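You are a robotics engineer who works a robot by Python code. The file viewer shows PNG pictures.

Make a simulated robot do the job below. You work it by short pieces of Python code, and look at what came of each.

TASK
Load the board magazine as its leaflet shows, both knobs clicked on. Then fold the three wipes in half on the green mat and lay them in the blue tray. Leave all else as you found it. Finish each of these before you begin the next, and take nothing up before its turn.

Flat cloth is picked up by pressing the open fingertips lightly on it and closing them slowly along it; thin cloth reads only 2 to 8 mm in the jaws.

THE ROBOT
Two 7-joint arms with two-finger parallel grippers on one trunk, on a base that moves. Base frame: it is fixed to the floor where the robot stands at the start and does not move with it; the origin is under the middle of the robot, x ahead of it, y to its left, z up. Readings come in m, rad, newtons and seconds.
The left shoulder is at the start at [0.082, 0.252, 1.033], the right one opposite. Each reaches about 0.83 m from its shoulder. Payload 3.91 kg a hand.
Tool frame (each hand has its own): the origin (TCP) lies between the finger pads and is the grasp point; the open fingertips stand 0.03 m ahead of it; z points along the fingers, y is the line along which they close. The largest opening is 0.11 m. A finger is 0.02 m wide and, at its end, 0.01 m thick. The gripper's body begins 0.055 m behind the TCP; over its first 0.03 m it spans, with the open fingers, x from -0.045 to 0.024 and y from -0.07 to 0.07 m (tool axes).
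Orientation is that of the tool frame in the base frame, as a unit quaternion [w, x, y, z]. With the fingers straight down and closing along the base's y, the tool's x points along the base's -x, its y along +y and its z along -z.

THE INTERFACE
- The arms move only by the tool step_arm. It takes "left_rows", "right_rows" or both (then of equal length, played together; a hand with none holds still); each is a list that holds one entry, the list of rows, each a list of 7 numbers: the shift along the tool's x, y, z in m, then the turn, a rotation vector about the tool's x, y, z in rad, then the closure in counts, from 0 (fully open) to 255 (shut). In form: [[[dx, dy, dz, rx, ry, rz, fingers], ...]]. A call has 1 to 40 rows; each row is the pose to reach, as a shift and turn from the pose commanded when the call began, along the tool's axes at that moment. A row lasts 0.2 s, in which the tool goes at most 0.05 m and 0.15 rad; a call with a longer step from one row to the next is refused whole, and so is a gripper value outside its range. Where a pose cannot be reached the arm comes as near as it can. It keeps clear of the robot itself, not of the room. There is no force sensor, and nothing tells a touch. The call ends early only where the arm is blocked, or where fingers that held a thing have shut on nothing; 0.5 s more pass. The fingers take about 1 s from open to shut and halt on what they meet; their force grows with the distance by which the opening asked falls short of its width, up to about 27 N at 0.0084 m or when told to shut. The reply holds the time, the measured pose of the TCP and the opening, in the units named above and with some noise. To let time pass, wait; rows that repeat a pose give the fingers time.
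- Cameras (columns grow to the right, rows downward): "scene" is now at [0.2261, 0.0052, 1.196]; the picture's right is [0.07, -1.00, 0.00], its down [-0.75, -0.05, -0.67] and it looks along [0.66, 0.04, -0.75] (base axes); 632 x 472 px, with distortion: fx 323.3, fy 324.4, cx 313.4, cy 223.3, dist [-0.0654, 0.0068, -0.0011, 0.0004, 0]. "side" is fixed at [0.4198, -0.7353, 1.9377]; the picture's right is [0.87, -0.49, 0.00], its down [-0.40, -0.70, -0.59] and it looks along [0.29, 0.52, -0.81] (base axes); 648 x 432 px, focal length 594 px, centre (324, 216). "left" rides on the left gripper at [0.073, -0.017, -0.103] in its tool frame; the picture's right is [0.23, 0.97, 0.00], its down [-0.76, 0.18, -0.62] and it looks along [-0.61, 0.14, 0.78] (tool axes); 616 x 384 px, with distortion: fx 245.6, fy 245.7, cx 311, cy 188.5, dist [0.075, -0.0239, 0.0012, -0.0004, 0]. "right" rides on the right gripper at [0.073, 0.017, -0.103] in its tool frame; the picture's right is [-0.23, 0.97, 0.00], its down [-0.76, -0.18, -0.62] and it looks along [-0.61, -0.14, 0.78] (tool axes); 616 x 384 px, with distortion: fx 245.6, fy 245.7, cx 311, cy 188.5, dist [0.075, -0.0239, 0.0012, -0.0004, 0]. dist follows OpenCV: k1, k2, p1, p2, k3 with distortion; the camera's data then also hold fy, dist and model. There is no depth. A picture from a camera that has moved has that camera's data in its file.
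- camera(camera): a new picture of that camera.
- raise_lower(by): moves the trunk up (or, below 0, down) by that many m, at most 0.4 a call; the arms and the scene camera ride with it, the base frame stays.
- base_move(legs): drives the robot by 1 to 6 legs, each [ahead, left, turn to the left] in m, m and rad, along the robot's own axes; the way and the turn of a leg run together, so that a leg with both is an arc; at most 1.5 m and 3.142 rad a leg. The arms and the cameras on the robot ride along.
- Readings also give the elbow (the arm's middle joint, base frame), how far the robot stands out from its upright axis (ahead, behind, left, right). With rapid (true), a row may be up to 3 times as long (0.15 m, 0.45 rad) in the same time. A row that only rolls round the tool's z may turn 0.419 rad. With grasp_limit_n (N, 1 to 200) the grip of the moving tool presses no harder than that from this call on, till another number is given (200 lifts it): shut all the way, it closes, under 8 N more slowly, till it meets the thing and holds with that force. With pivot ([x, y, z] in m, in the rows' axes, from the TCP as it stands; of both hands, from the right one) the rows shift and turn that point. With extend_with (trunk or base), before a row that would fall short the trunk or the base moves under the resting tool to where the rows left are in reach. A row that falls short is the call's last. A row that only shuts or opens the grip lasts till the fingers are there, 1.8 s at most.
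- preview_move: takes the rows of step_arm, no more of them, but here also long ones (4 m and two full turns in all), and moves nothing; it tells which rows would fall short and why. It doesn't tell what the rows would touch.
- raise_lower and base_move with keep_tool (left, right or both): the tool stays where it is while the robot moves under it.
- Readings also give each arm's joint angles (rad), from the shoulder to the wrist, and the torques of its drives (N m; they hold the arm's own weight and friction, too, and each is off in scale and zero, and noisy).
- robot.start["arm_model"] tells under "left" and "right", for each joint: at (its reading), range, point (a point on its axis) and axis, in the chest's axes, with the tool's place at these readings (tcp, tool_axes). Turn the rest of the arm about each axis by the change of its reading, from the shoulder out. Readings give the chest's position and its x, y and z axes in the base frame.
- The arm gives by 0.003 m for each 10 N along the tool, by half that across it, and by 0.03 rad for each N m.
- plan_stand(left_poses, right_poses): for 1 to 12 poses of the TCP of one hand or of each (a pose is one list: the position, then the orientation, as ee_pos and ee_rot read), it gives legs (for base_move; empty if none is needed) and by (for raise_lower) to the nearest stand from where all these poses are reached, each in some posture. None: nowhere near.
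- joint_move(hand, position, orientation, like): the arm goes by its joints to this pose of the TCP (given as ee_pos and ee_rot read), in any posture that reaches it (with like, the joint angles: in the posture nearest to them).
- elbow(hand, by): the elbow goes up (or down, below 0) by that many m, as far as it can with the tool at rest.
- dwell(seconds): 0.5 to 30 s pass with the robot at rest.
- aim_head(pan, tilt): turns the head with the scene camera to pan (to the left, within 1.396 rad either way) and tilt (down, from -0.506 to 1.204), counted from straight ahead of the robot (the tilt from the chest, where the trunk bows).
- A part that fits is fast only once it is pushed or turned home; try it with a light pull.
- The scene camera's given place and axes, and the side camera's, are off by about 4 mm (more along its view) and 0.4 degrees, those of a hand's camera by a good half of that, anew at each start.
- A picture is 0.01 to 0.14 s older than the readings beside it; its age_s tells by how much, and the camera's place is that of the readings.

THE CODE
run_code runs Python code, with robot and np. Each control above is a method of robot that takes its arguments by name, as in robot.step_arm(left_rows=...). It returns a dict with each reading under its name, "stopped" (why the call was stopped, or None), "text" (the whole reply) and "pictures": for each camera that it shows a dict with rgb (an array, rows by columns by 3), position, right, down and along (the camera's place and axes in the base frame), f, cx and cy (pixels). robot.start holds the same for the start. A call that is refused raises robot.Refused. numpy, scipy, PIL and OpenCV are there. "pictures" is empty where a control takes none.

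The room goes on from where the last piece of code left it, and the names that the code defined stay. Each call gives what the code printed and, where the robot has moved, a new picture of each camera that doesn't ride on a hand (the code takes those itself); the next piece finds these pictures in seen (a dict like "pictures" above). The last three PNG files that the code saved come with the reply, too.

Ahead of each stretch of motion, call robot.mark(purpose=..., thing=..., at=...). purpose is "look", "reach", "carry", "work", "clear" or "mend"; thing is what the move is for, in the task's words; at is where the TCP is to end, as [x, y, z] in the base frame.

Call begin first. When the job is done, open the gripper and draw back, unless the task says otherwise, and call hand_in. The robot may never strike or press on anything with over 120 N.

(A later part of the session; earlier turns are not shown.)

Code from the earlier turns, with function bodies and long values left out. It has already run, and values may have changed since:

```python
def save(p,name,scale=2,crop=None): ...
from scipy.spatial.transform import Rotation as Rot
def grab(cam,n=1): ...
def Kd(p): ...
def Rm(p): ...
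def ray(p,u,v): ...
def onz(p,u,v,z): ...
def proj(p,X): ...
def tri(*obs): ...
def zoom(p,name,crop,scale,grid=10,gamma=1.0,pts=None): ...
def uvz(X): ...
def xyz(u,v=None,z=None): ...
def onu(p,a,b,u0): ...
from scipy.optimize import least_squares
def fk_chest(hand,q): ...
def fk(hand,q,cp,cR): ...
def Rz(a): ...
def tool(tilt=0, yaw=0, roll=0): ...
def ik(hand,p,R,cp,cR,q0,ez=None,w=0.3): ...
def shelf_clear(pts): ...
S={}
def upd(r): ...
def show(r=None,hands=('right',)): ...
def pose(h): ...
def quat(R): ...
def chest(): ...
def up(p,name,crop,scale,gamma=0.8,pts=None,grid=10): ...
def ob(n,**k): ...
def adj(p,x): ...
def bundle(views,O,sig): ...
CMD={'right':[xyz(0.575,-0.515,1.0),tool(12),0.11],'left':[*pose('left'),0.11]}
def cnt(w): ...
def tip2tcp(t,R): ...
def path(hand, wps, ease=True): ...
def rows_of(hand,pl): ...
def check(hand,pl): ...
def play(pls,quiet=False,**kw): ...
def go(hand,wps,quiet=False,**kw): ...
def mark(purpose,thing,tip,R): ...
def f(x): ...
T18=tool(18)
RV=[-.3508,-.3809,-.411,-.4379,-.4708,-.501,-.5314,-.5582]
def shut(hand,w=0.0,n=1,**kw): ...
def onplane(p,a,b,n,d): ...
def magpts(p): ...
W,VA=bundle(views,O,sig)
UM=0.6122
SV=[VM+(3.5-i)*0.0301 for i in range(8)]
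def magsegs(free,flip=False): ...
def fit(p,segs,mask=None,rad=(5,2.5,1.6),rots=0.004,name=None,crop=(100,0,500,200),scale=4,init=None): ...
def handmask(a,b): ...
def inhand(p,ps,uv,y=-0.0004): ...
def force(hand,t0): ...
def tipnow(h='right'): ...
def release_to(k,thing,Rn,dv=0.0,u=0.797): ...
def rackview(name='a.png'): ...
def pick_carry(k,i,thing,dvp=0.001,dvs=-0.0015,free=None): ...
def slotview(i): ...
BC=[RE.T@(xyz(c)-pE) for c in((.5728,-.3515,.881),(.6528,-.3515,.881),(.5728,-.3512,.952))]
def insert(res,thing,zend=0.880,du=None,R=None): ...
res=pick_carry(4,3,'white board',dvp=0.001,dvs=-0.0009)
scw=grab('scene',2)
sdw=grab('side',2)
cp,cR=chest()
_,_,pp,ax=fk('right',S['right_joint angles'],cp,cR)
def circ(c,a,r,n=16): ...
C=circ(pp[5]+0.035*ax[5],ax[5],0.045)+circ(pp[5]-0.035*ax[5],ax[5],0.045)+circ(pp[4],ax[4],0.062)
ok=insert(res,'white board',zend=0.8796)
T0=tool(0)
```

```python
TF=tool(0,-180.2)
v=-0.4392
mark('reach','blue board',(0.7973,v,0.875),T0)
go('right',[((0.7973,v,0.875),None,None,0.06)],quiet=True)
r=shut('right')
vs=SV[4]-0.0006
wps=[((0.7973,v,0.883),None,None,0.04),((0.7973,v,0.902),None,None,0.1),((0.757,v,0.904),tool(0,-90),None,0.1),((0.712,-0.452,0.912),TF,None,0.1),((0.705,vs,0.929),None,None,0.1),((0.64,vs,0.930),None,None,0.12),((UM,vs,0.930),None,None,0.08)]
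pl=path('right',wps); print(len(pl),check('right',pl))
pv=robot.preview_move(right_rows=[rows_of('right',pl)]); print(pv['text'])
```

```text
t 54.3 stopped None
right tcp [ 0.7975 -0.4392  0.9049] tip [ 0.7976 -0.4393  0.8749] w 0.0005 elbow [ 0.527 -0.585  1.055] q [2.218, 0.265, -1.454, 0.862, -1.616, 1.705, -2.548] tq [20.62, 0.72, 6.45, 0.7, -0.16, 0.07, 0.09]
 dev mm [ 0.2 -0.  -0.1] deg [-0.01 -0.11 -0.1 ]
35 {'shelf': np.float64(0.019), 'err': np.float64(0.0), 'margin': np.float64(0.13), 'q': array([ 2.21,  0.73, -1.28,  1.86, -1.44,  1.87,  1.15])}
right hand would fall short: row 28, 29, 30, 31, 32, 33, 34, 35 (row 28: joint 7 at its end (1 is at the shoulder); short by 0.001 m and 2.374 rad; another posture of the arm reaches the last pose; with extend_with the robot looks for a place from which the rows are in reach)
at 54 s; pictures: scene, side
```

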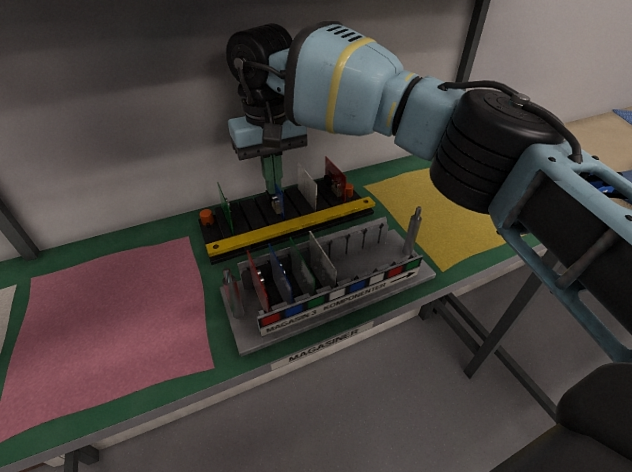

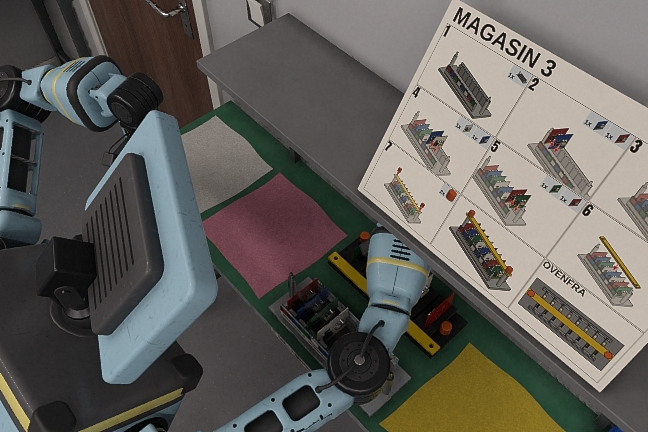

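```python
def rows_of(hand,pl):
    p0,R0,_=CMD[hand]; out=[]; prev=np.zeros(3)
    for p,R,w in pl:
        rv=Rot.from_matrix(R0.T@R).as_rotvec(); a=np.linalg.norm(rv)
        if a>1e-6:
            alt=rv*(a-2*np.pi)/a
            if np.linalg.norm(alt-prev)<np.linalg.norm(rv-prev): rv=alt
        prev=rv; out.append([*map(float,R0.T@(p-p0)),*map(float,rv),int(round(cnt(w)))])
    return out
pv=robot.preview_move(right_rows=[rows_of('right',pl)]); print(pv['text'])
if 'every row is in reach' in pv['text']:
    mark('carry','blue board',wps[-1][0],TF)
    r=play({'right':pl})
    rI=grab('right',6); poseI=pose('right')
    zoom(rI,'a.png',(130,0,450,200),5,gamma=0.7,grid=20,pts=proj(rI,[xyz(UM+s*.0355,SV[j],z) for j in range(8) for s,z in((-1,.863),(-1,.829),(1,.868))]))
```

```text
every row is in reach
t 61.7 stopped None
right tcp [ 0.612  -0.4731  0.9595] tip [ 0.6122 -0.4731  0.9295] w 0.0005 elbow [ 0.457 -0.731  1.08 ] q [2.328, 0.754, -1.428, 1.862, -1.382, 1.778, 1.134] tq [14.63, -0.78, 8.52, -1.18, 0.01, 0.08, 0.03]
 dev mm [-0.2 -0.5 -0.5] deg [-0.04 -0.34 -0.02]
at 62 s; pictures: scene, side, a.png
```

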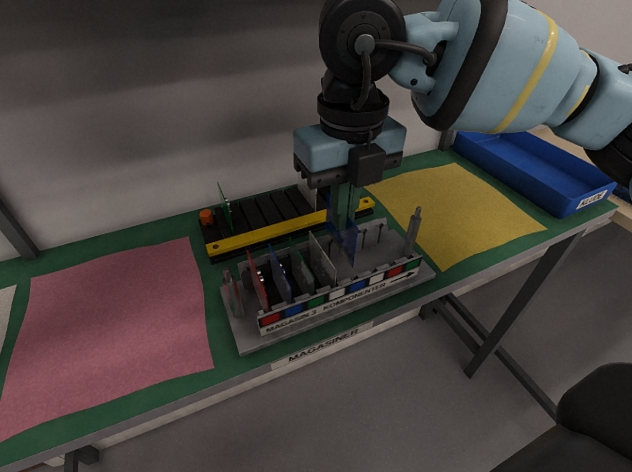

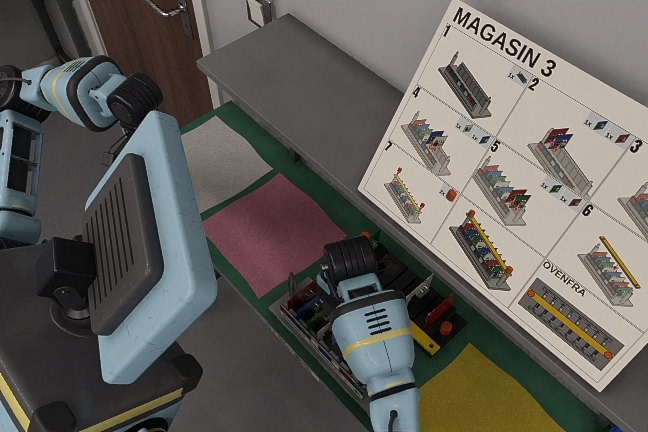

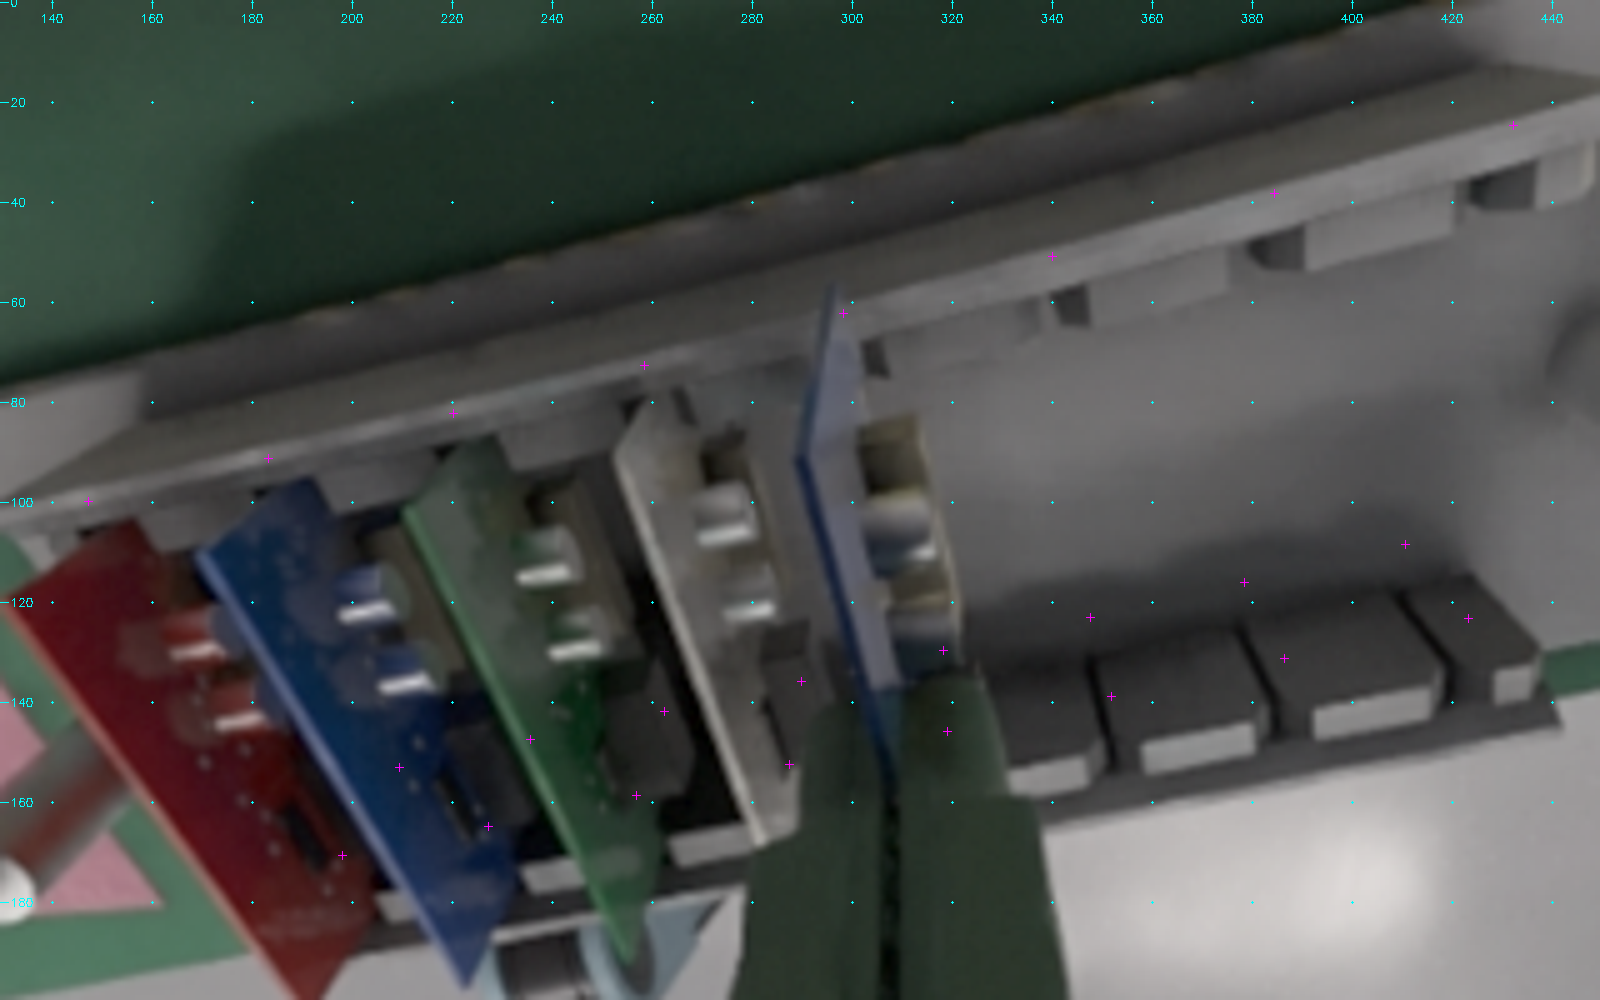

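```python
def pnp(p,obs,rots=0.006):
    X=np.array([xyz(t) for t,_ in obs]); Y=np.array([uv for _,uv in obs],float)
    f=lambda x:np.r_[(proj(adj(p,x),X)-Y).ravel()/0.6,x[:3]/0.008,x[3:]/rots]
    x=least_squares(f,np.zeros(6),x_scale=0.001,loss='soft_l1').x
    print('res',(proj(adj(p,x),X)-Y).round(1).tolist(),'rot',np.degrees(uvz(x[3:])).round(2))
    o=np.array(p['position']); Rr=Rot.from_rotvec(x[3:]).as_matrix()
    return lambda t:uvz(Rr.T@(xyz(t)-o-x[:3])+o)
ZT=0.8975
obs=[((UM+.04,SV[3]-.0003,ZT),(252.8,90)),((UM-.04,SV[3]-.0003,ZT),(281.5,168.3)),((UM+.04,SV[2]-.0003,ZT),(210.5,101.3)),((UM-.04,SV[2]-.0003,ZT),(255,192.5)),
((UM+.04,SV[1]-.0003,ZT),(169.5,110.5)),((UM-.04,SV[1]-.0003,ZT),(223,197.5)),((UM+.04,SV[0]-.0003,ZT),(130.5,119)),
((UM-.0355,SV[5],.828),(347.5,130.5)),((UM-.0355,SV[6],.828),(377.8,124)),((UM-.0355,SV[7],.828),(409,117.7)),((UM-.047,-.5775,.872),(442,145.3))]
m=pnp(rI,obs)
for du in(-.04,0,.04): print((m((UM+du,SV[4],.865))*1000).round(1))
pI,RI=poseI
# held board: it was gripped with its top 18 mm above the tips
for uv,zt in(((296.3,56.5),0.03+0.0525),((290,91),0.03-0.018)):
    X=onplane(rI,*uv,RI[:,2],pI@RI[:,2]+zt); print((uvz(X)*1000).round(1),(RI.T@(X-pI)*1000).round(1))
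zoom(rI,'a.png',(240,40,340,180),8,gamma=0.6,pts=proj(rI,[xyz(m(t)) for t,_ in obs]))
```

```text
res [[-0.0, 0.9], [6.4, 16.7], [0.0, -0.4], [-0.1, -1.4], [0.2, -0.2], [-0.1, -0.4], [-0.4, 0.3], [0.1, 0.1], [-0.5, 0.0], [-0.4, -0.6], [0.4, 0.1]] rot [ 0.27 -0.33  0.06]
[ 563.  -470.8  863.2]
[ 603.  -470.8  863. ]
[ 643.  -470.9  862.7]
[ 653.  -472.5  877.2] [40.5 -0.8 82.5]
[ 652.3 -472.8  947.7] [40.2 -0.4 12. ]
at 62 s; pictures: a.png
```

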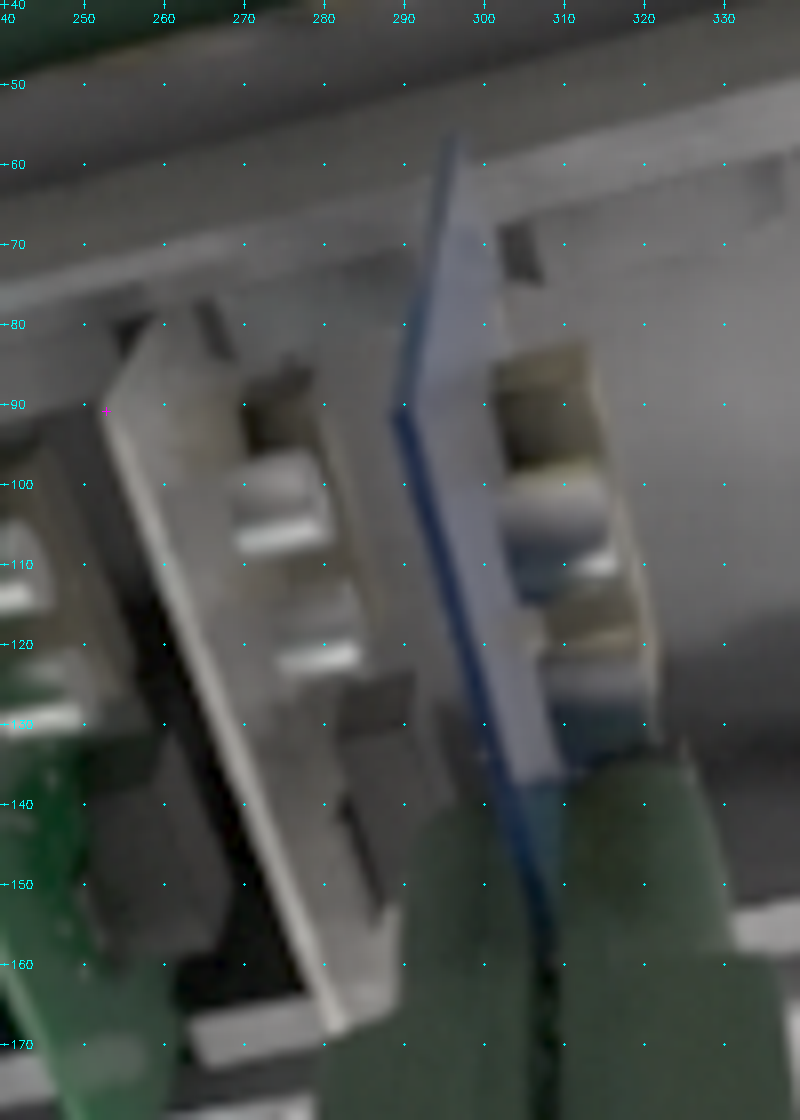

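```python
TF2=tool(0.4,-180.2)
uF=UM-0.0099; vF=vs+0.0016
mark('carry','blue board',(uF,vF,0.879),TF2)
r=go('right',[((uF,vF,0.927),TF2,None,0.04)])
rJ=grab('right',5); poseJ=pose('right')
m0=m
zoom(rJ,'a.png',(160,20,450,200),5,gamma=0.6,grid=10,pts=proj(rJ,[xyz(m(t)) for t,_ in obs]+[xyz(m((UM+.0355,SV[j],.868))) for j in range(8)]))
scx=grab('scene',4); zoom(scx,'b.png',(290,200,400,300),8,gamma=0.6,grid=0)
```

```text
t 62.4 stopped None
right tcp [ 0.6025 -0.4715  0.9567] tip [ 0.6023 -0.4713  0.9267] w 0.0005 elbow [ 0.455 -0.734  1.079] q [2.323, 0.764, -1.424, 1.895, -1.37, 1.775, 1.159] tq [14.53, -0.17, 8.49, -0.96, -0.04, -0.03, 0.12]
 dev mm [ 0.  -0.5 -0.3] deg [ 0.27 -0.08  0.1 ]
at 62 s; pictures: scene, side, a.png, b.png
```

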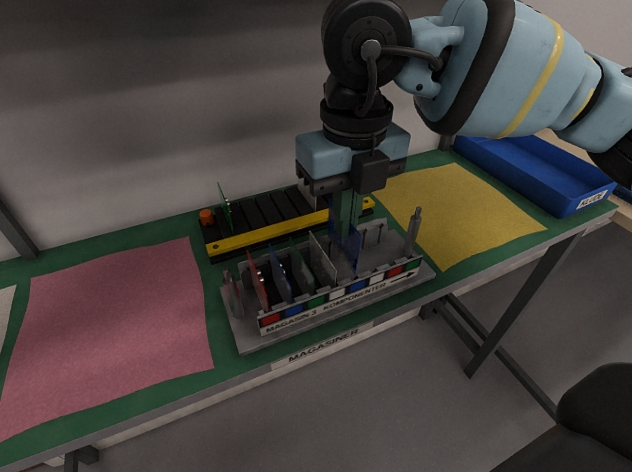

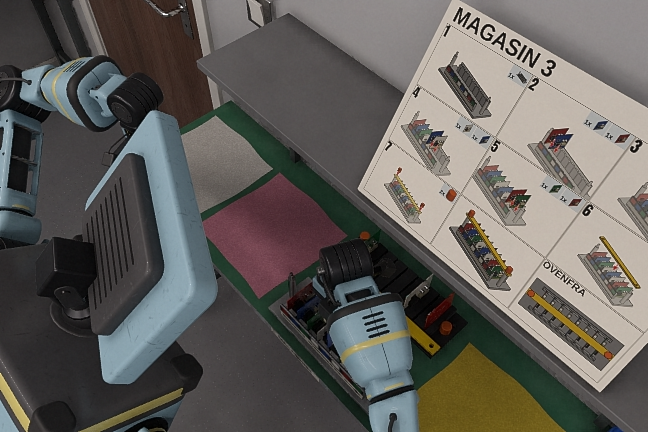

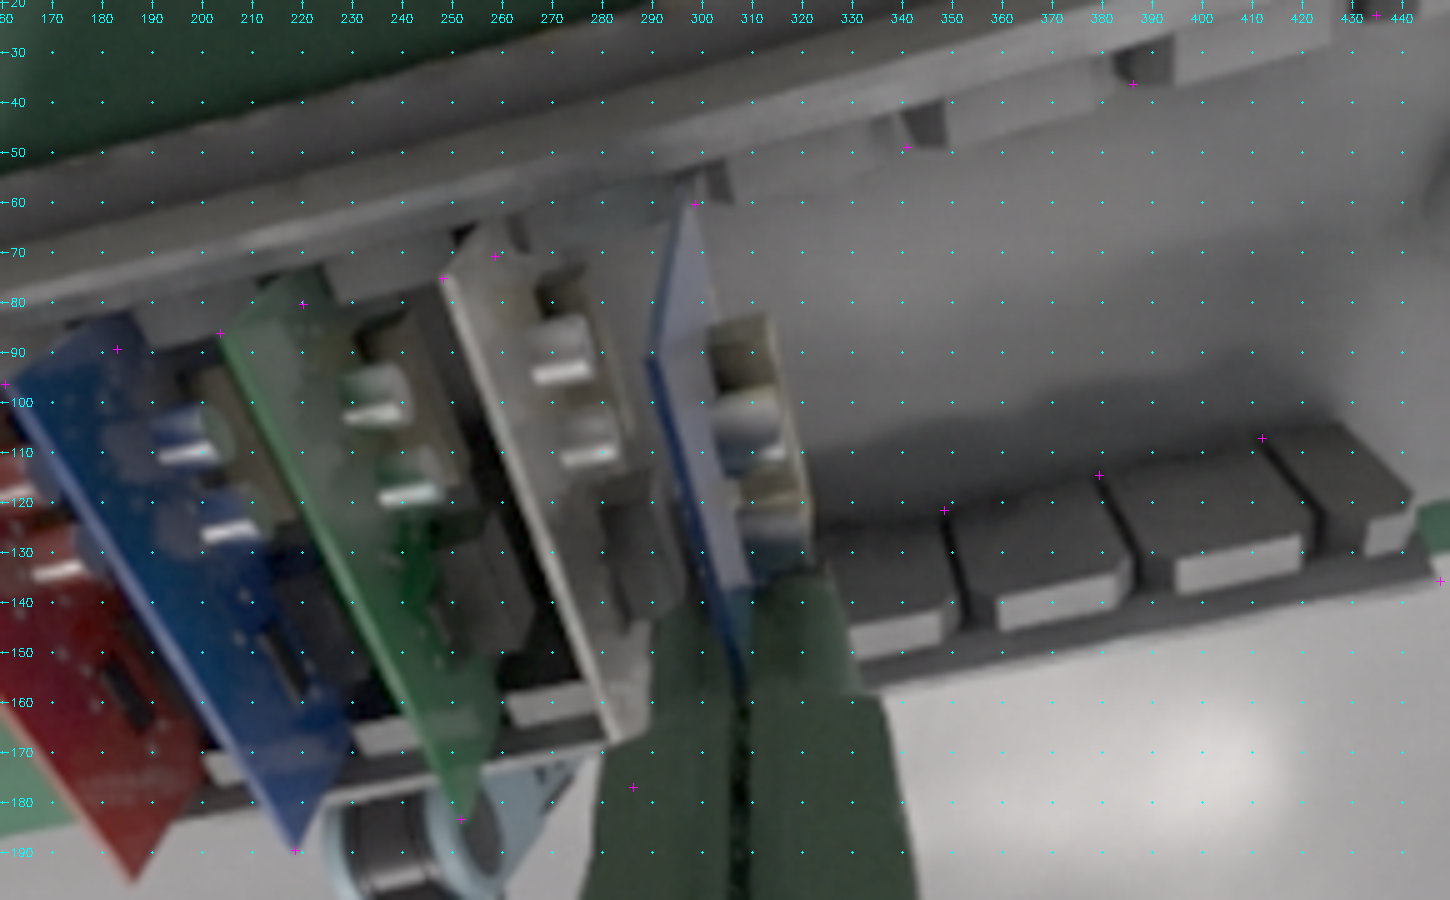

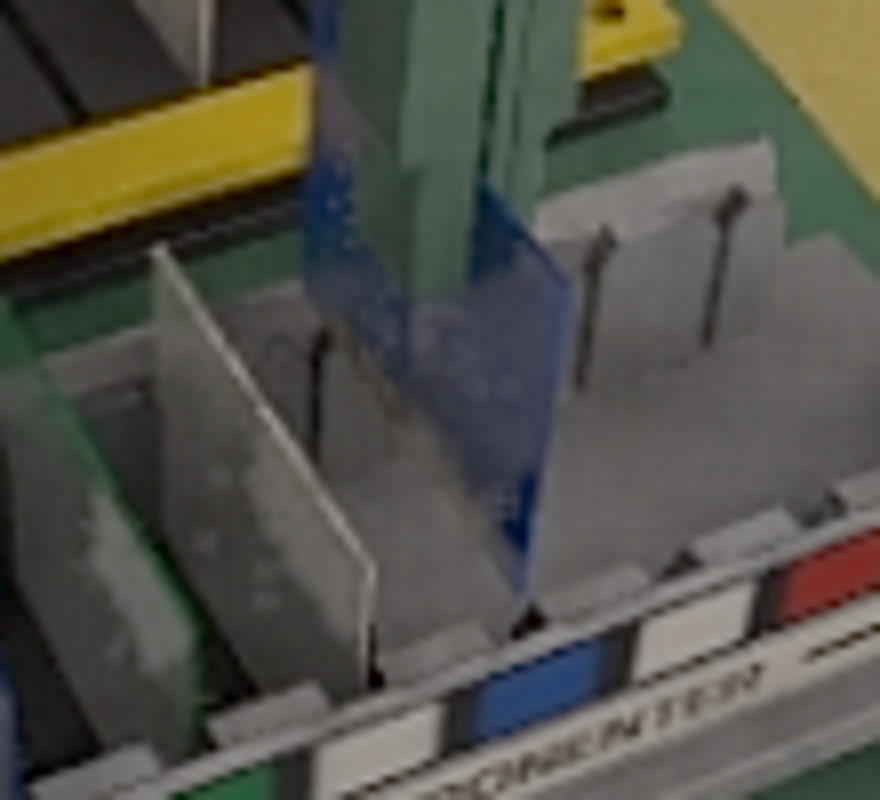

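```python
tq0=np.array(S['right_joint torques'])
vF2=vF+0.0002
r=go('right',[((uF,vF2,0.908),None,None,0.03),((uF,vF2,0.885),None,None,0.045),((uF,vF2,0.879),None,None,0.02)])
print(force('right',tq0))
p=grab('right',4); zoom(p,'a.png',(160,0,450,240),4,gamma=0.6,grid=0)
scx=grab('scene',4); zoom(scx,'b.png',(220,200,430,330),6,gamma=0.6,grid=0)
```

```text
t 64.4 stopped None
right tcp [ 0.6024 -0.4712  0.909 ] tip [ 0.6022 -0.4711  0.879 ] w 0.0005 elbow [ 0.454 -0.738  1.055] q [2.238, 0.784, -1.461, 1.939, -1.457, 1.703, 1.164] tq [14.67, 0.2, 8.64, -0.36, -0.09, -0.1, 0.02]
 dev mm [-0.1 -0.5  0. ] deg [ 0.15 -0.07 -0.02]
[ 1.3  0.5 -0.9]
at 64 s; pictures: scene, side, a.png, b.png
```

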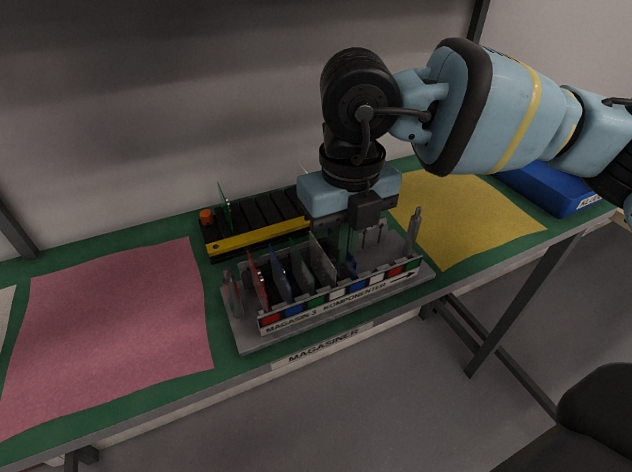

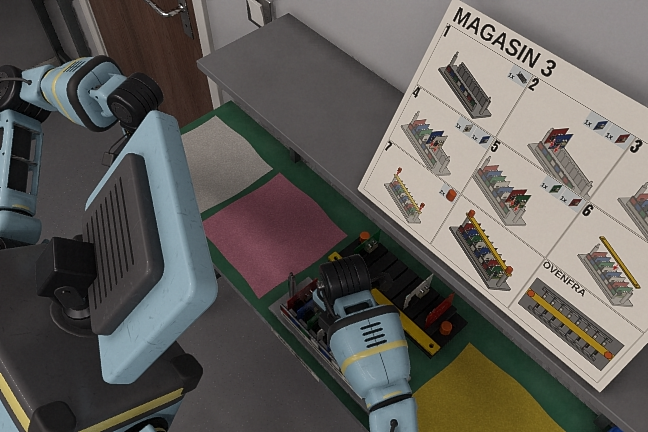

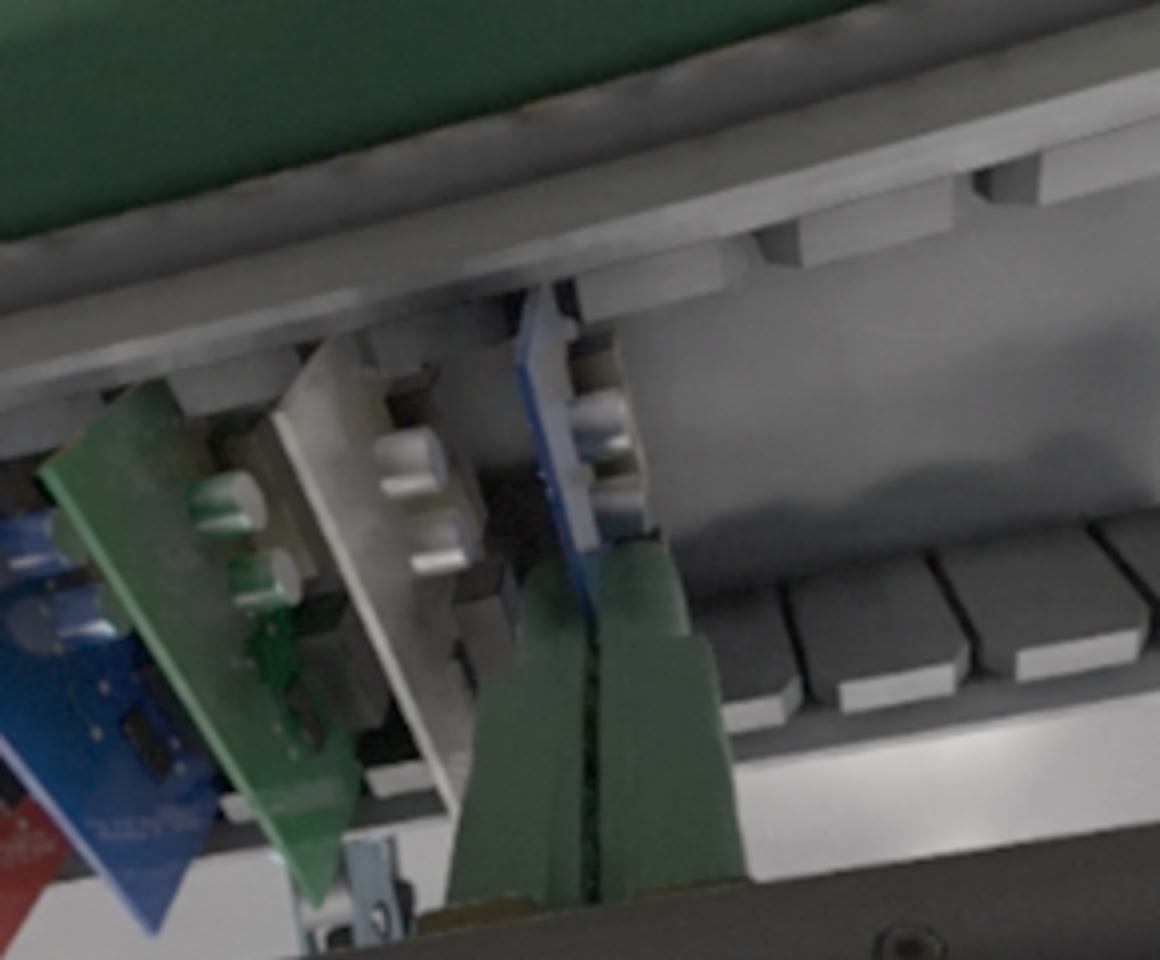

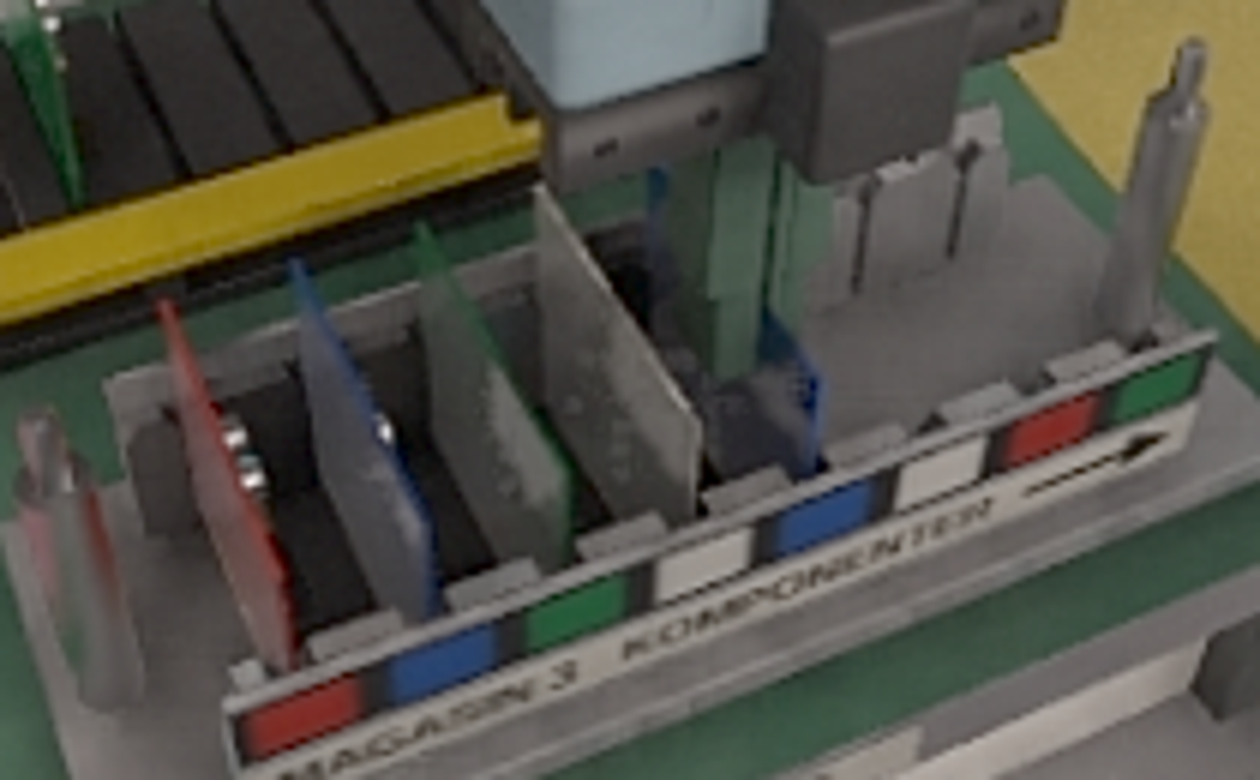

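```python
def release_flip_to(k,thing,dv):
    t=tipnow()
    mark('clear','board',(t[0],t[1],0.91),CMD['right'][1])
    shut('right',0.016,quiet=True)
    v=RV[k]+dv
    wps=[((t[0],t[1],0.910),None,None,0.08),((0.68,(t[1]+v)/2,0.914),tool(0,-90),None,0.2),((0.785,v,0.911),T18,None,0.2),((0.797,v,0.906),None,None,0.07)]
    pl=path('right',wps); print(len(pl),check('right',pl))
    pv=robot.preview_move(right_rows=[rows_of('right',pl)]); print(pv['text'])
    if 'every row is in reach' in pv['text']:
        mark('reach',thing,wps[-1][0],T18); play({'right':pl}); return rackview()
p=release_flip_to(5,'white board',0.001)
```

```text
29 {'shelf': np.float64(0.035), 'err': np.float64(0.0), 'margin': np.float64(0.18), 'q': array([ 2.22,  0.59, -1.41,  1.36, -1.78,  1.54, -2.4 ])}
every row is in reach
t 71.3 stopped None
right tcp [ 0.7877 -0.5001  0.9339] tip [ 0.7969 -0.5001  0.9054] w 0.0154 elbow [ 0.49  -0.688  1.061] q [2.248, 0.595, -1.457, 1.358, -1.751, 1.515, -2.395] tq [18.27, 0.39, 8.4, 0.2, -0.34, -0.31, 0.09]
 dev mm [-0.1 -0.1 -0.6] deg [-0.08  0.05  0.28]
at 71 s; pictures: scene, side, a.png
```

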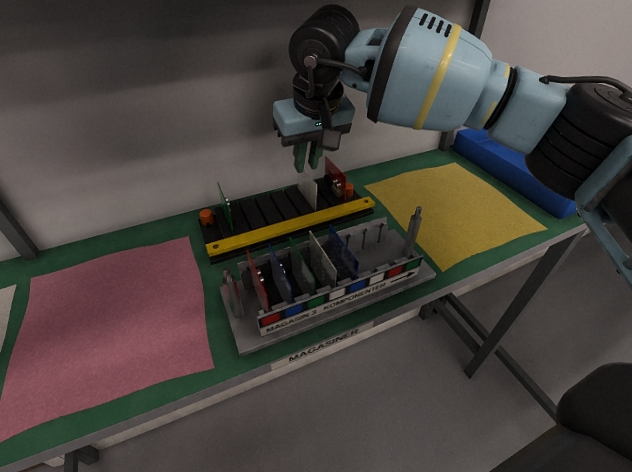

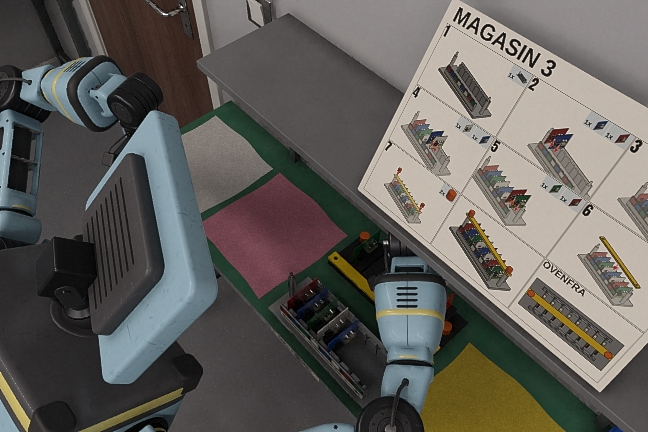

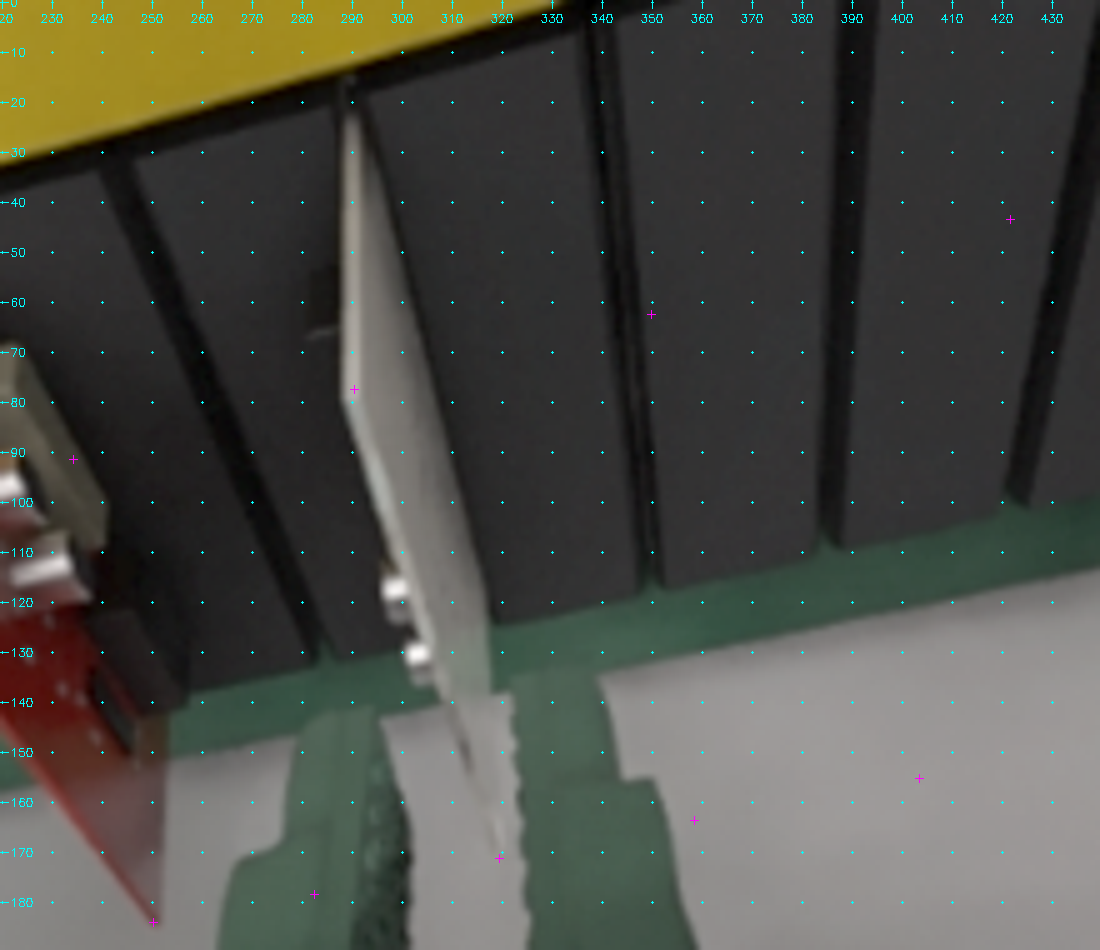

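```python
def slotview(i):
    p=grab('right',6); ps=pose('right')
    m=fit(p,magsegs(range(i+1,8))+[('dark',(UM+.0355,SV[i],.833),(UM+.0355,SV[i],.845),3)],lambda a,b: handmask(a,b) and not(309<a<316 and 92<b<108) or (a>318 and b>25),name=None,rots=0.003)
    sl=[m((UM+du,SV[i],.865)) for du in(-.04,0,.04)]
    pt,Rt=ps
    bd=[uvz(pt+Rt@np.array(c)) for c in BC]
    print('slot',np.round(np.array(sl)*1000,1).tolist()); print('board',np.round(np.array(bd)*1000,1).tolist())
    zoom(p,'a.png',(200,0,400,180),5,gamma=0.7,grid=20,pts=proj(p,[xyz(b) for b in bd]+[xyz(m((UM+s*.0355,SV[j],z))) for j in range(8) for s,z in((1,.863),(1,.829),(-1,.868))]))
    return p,ps,np.array(sl),np.array(bd)
res=pick_carry(5,5,'white board',dvp=0.001,dvs=-0.0005)
```

```text
t 72.8 stopped None
right tcp [ 0.7874 -0.4994  0.9051] tip [ 0.7967 -0.4994  0.8766] w 0.0007 elbow [ 0.489 -0.691  1.047] q [2.203, 0.606, -1.471, 1.381, -1.78, 1.47, -2.377] tq [18.22, 0.62, 8.77, -0.41, -0.31, -0.15, 0.03]
 dev mm [-0.3  0.6 -0.4] deg [-0.06  0.05  0.17]
{'shelf': np.float64(0.035), 'err': np.float64(0.0), 'margin': np.float64(0.25), 'q': array([ 2.18,  0.91, -1.22,  2.13, -1.67,  1.76, -1.96])}
t 75.2 stopped None
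right tcp [ 0.6027 -0.5024  0.9619] tip [ 0.6121 -0.5025  0.9334] w 0.0005 elbow [ 0.418 -0.774  1.071] q [2.302, 0.93, -1.374, 2.136, -1.632, 1.674, -1.948] tq [12.51, -0.25, 8.44, -1.1, -0.26, -0.01, 0.09]
 dev mm [-0.5  0.1 -0.6] deg [-0.11 -0.15 -0.18]
n 37 in 37 rms 0.18 rot [0.21 0.38 0.54]
slot [[571.7, -502.1, 863.8], [611.7, -502.4, 864.1], [651.7, -502.8, 864.3]]
board [[572.0, -502.3, 880.6], [652.0, -503.0, 880.6], [572.0, -502.3, 951.6]]
at 75 s; pictures: scene, side, a.png
```

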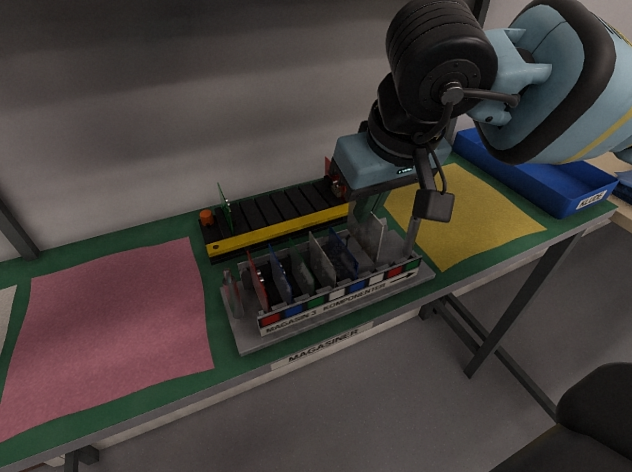

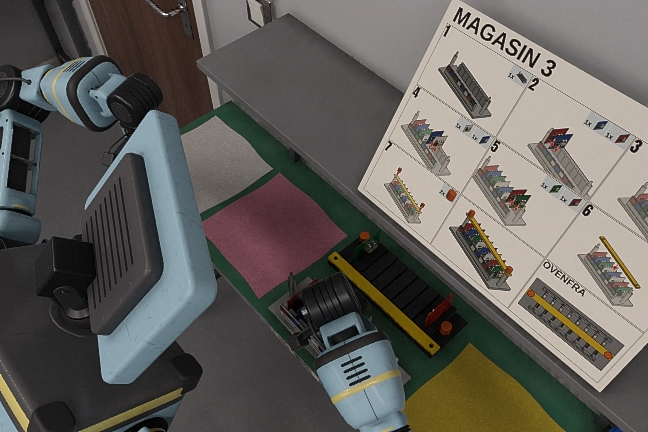

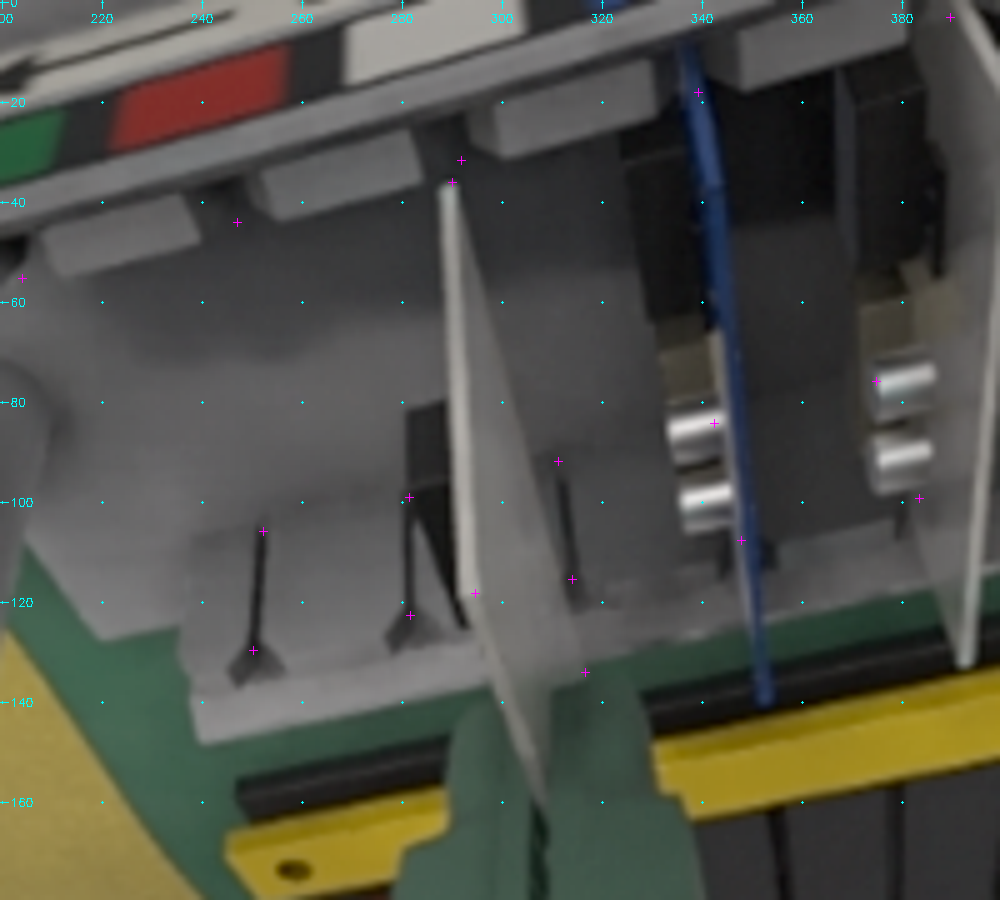

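```python
if insert(res,'white board',zend=0.8796):
    release_to(7,'red board',T0,-0.0012,u=0.7973); rH=rackview()
```

```text
corr -0.0004 0.0003
t 77.3 stopped None
right tcp [ 0.6027 -0.5018  0.9089] tip [ 0.612  -0.5018  0.8804] w 0.0005 elbow [ 0.415 -0.779  1.05 ] q [2.234, 0.953, -1.456, 2.182, -1.737, 1.581, -1.922] tq [11.16, -0.17, 7.0, -0.91, -0.21, -0.12, 0.06]
 dev mm [-0.   0.5  0.8] deg [ 0.01  0.06 -0.04]
{'shelf': np.float64(0.038), 'err': np.float64(0.0), 'margin': np.float64(0.15), 'q': array([ 2.19,  0.45, -1.24,  0.87, -1.78,  1.84, -2.75])}
t 80.2 stopped None
right tcp [ 0.7964 -0.5595  0.9359] tip [ 0.7965 -0.5593  0.9059] w 0.0154 elbow [ 0.506 -0.651  1.072] q [2.278, 0.476, -1.478, 0.881, -1.581, 1.744, -2.74] tq [20.41, -0.01, 6.19, 0.64, -0.16, -0.08, 0.1]
 dev mm [-0.9 -0.1 -0.1] deg [ 0.22 -0.14  0.13]
at 80 s; pictures: scene, side, c.png, a.png
```

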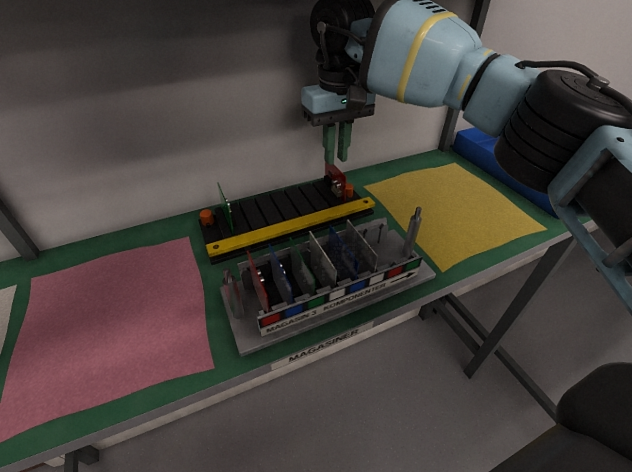

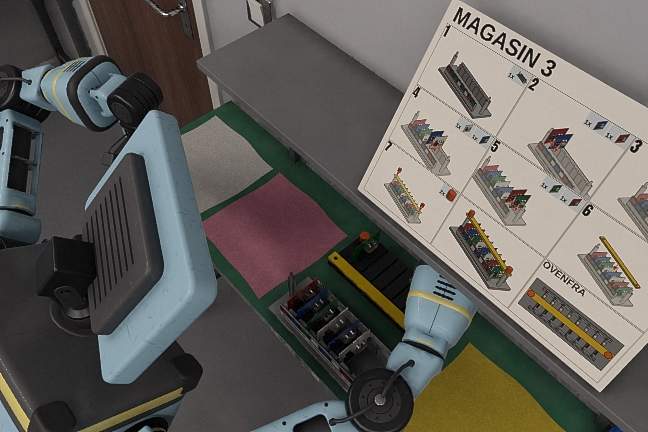

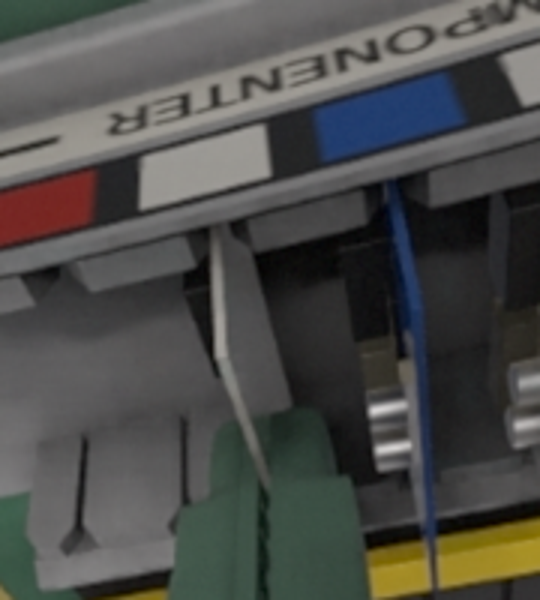

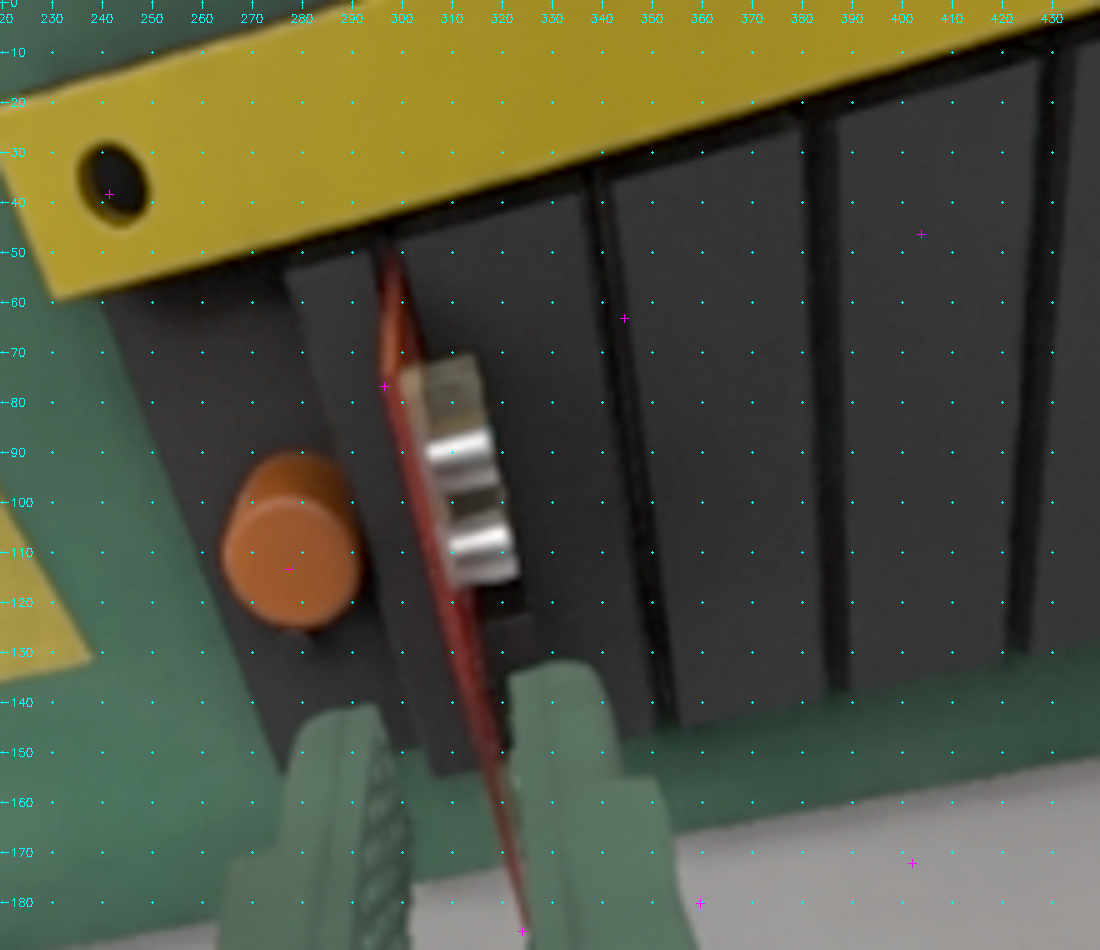

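```python
v=-0.5591
mark('reach','red board',(0.7976,v,0.875),T0)
go('right',[((0.7976,v,0.875),None,None,0.06)],quiet=True)
r=shut('right')
vs=SV[6]+0.0013
wps=[((0.7976,v,0.883),None,None,0.04),((0.7976,v,0.904),None,None,0.11),((0.752,-0.548,0.906),tool(0,-90),None,0.1),((0.706,-0.536,0.914),TF2,None,0.1),((0.699,vs,0.929),None,None,0.1),((0.63,vs,0.930),None,None,0.12),((uF,vs,0.928),None,None,0.08)]
pl=path('right',wps); print(len(pl),check('right',pl))
pv=robot.preview_move(right_rows=[rows_of('right',pl)]); print(pv['text'])
if 'every row is in reach' in pv['text'] and S['right_grip_width']<0.004:
    mark('carry','red board',wps[-1][0],TF2)
    r=play({'right':pl})
    rK=grab('right',6); poseK=pose('right')
    mp=[(UM+s*.04,SV[j]-.0003,ZT) for j in range(6) for s in(1,-1)]+[(UM-.0355,SV[7],.828),(UM-.047,-.5775,.872)]
    zoom(rK,'a.png',(160,20,450,200),5,gamma=0.6,grid=10,pts=proj(rK,[xyz(m0(t)) for t in mp]))
    scx=grab('scene',4); zoom(scx,'b.png',(320,180,430,290),8,gamma=0.6,grid=0)
```

```text
t 81.8 stopped None
right tcp [ 0.7972 -0.5593  0.9047] tip [ 0.7974 -0.5593  0.8747] w 0.0005 elbow [ 0.506 -0.657  1.056] q [2.229, 0.492, -1.485, 0.915, -1.595, 1.693, -2.724] tq [19.85, -0.16, 6.7, 0.23, -0.09, 0.07, 0.05]
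 dev mm [-0.4 -0.2 -0.3] deg [ 0.08 -0.35  0.13]
34 {'shelf': np.float64(0.019), 'err': np.float64(0.0), 'margin': np.float64(0.13), 'q': array([ 2.23,  0.9 , -1.3 ,  1.91, -1.42,  1.86,  1.04])}
every row is in reach
t 89.1 stopped None
right tcp [ 0.6021 -0.5311  0.9573] tip [ 0.6018 -0.5312  0.9273] w 0.0005 elbow [ 0.422 -0.77   1.076] q [2.344, 0.913, -1.445, 1.906, -1.368, 1.791, 1.021] tq [13.84, -1.41, 8.69, -1.36, 0.0, 0.12, 0.01]
 dev mm [-0.5 -0.3 -0.7] deg [-0.06  0.07  0.1 ]
at 89 s; pictures: scene, side, a.png, b.png
```

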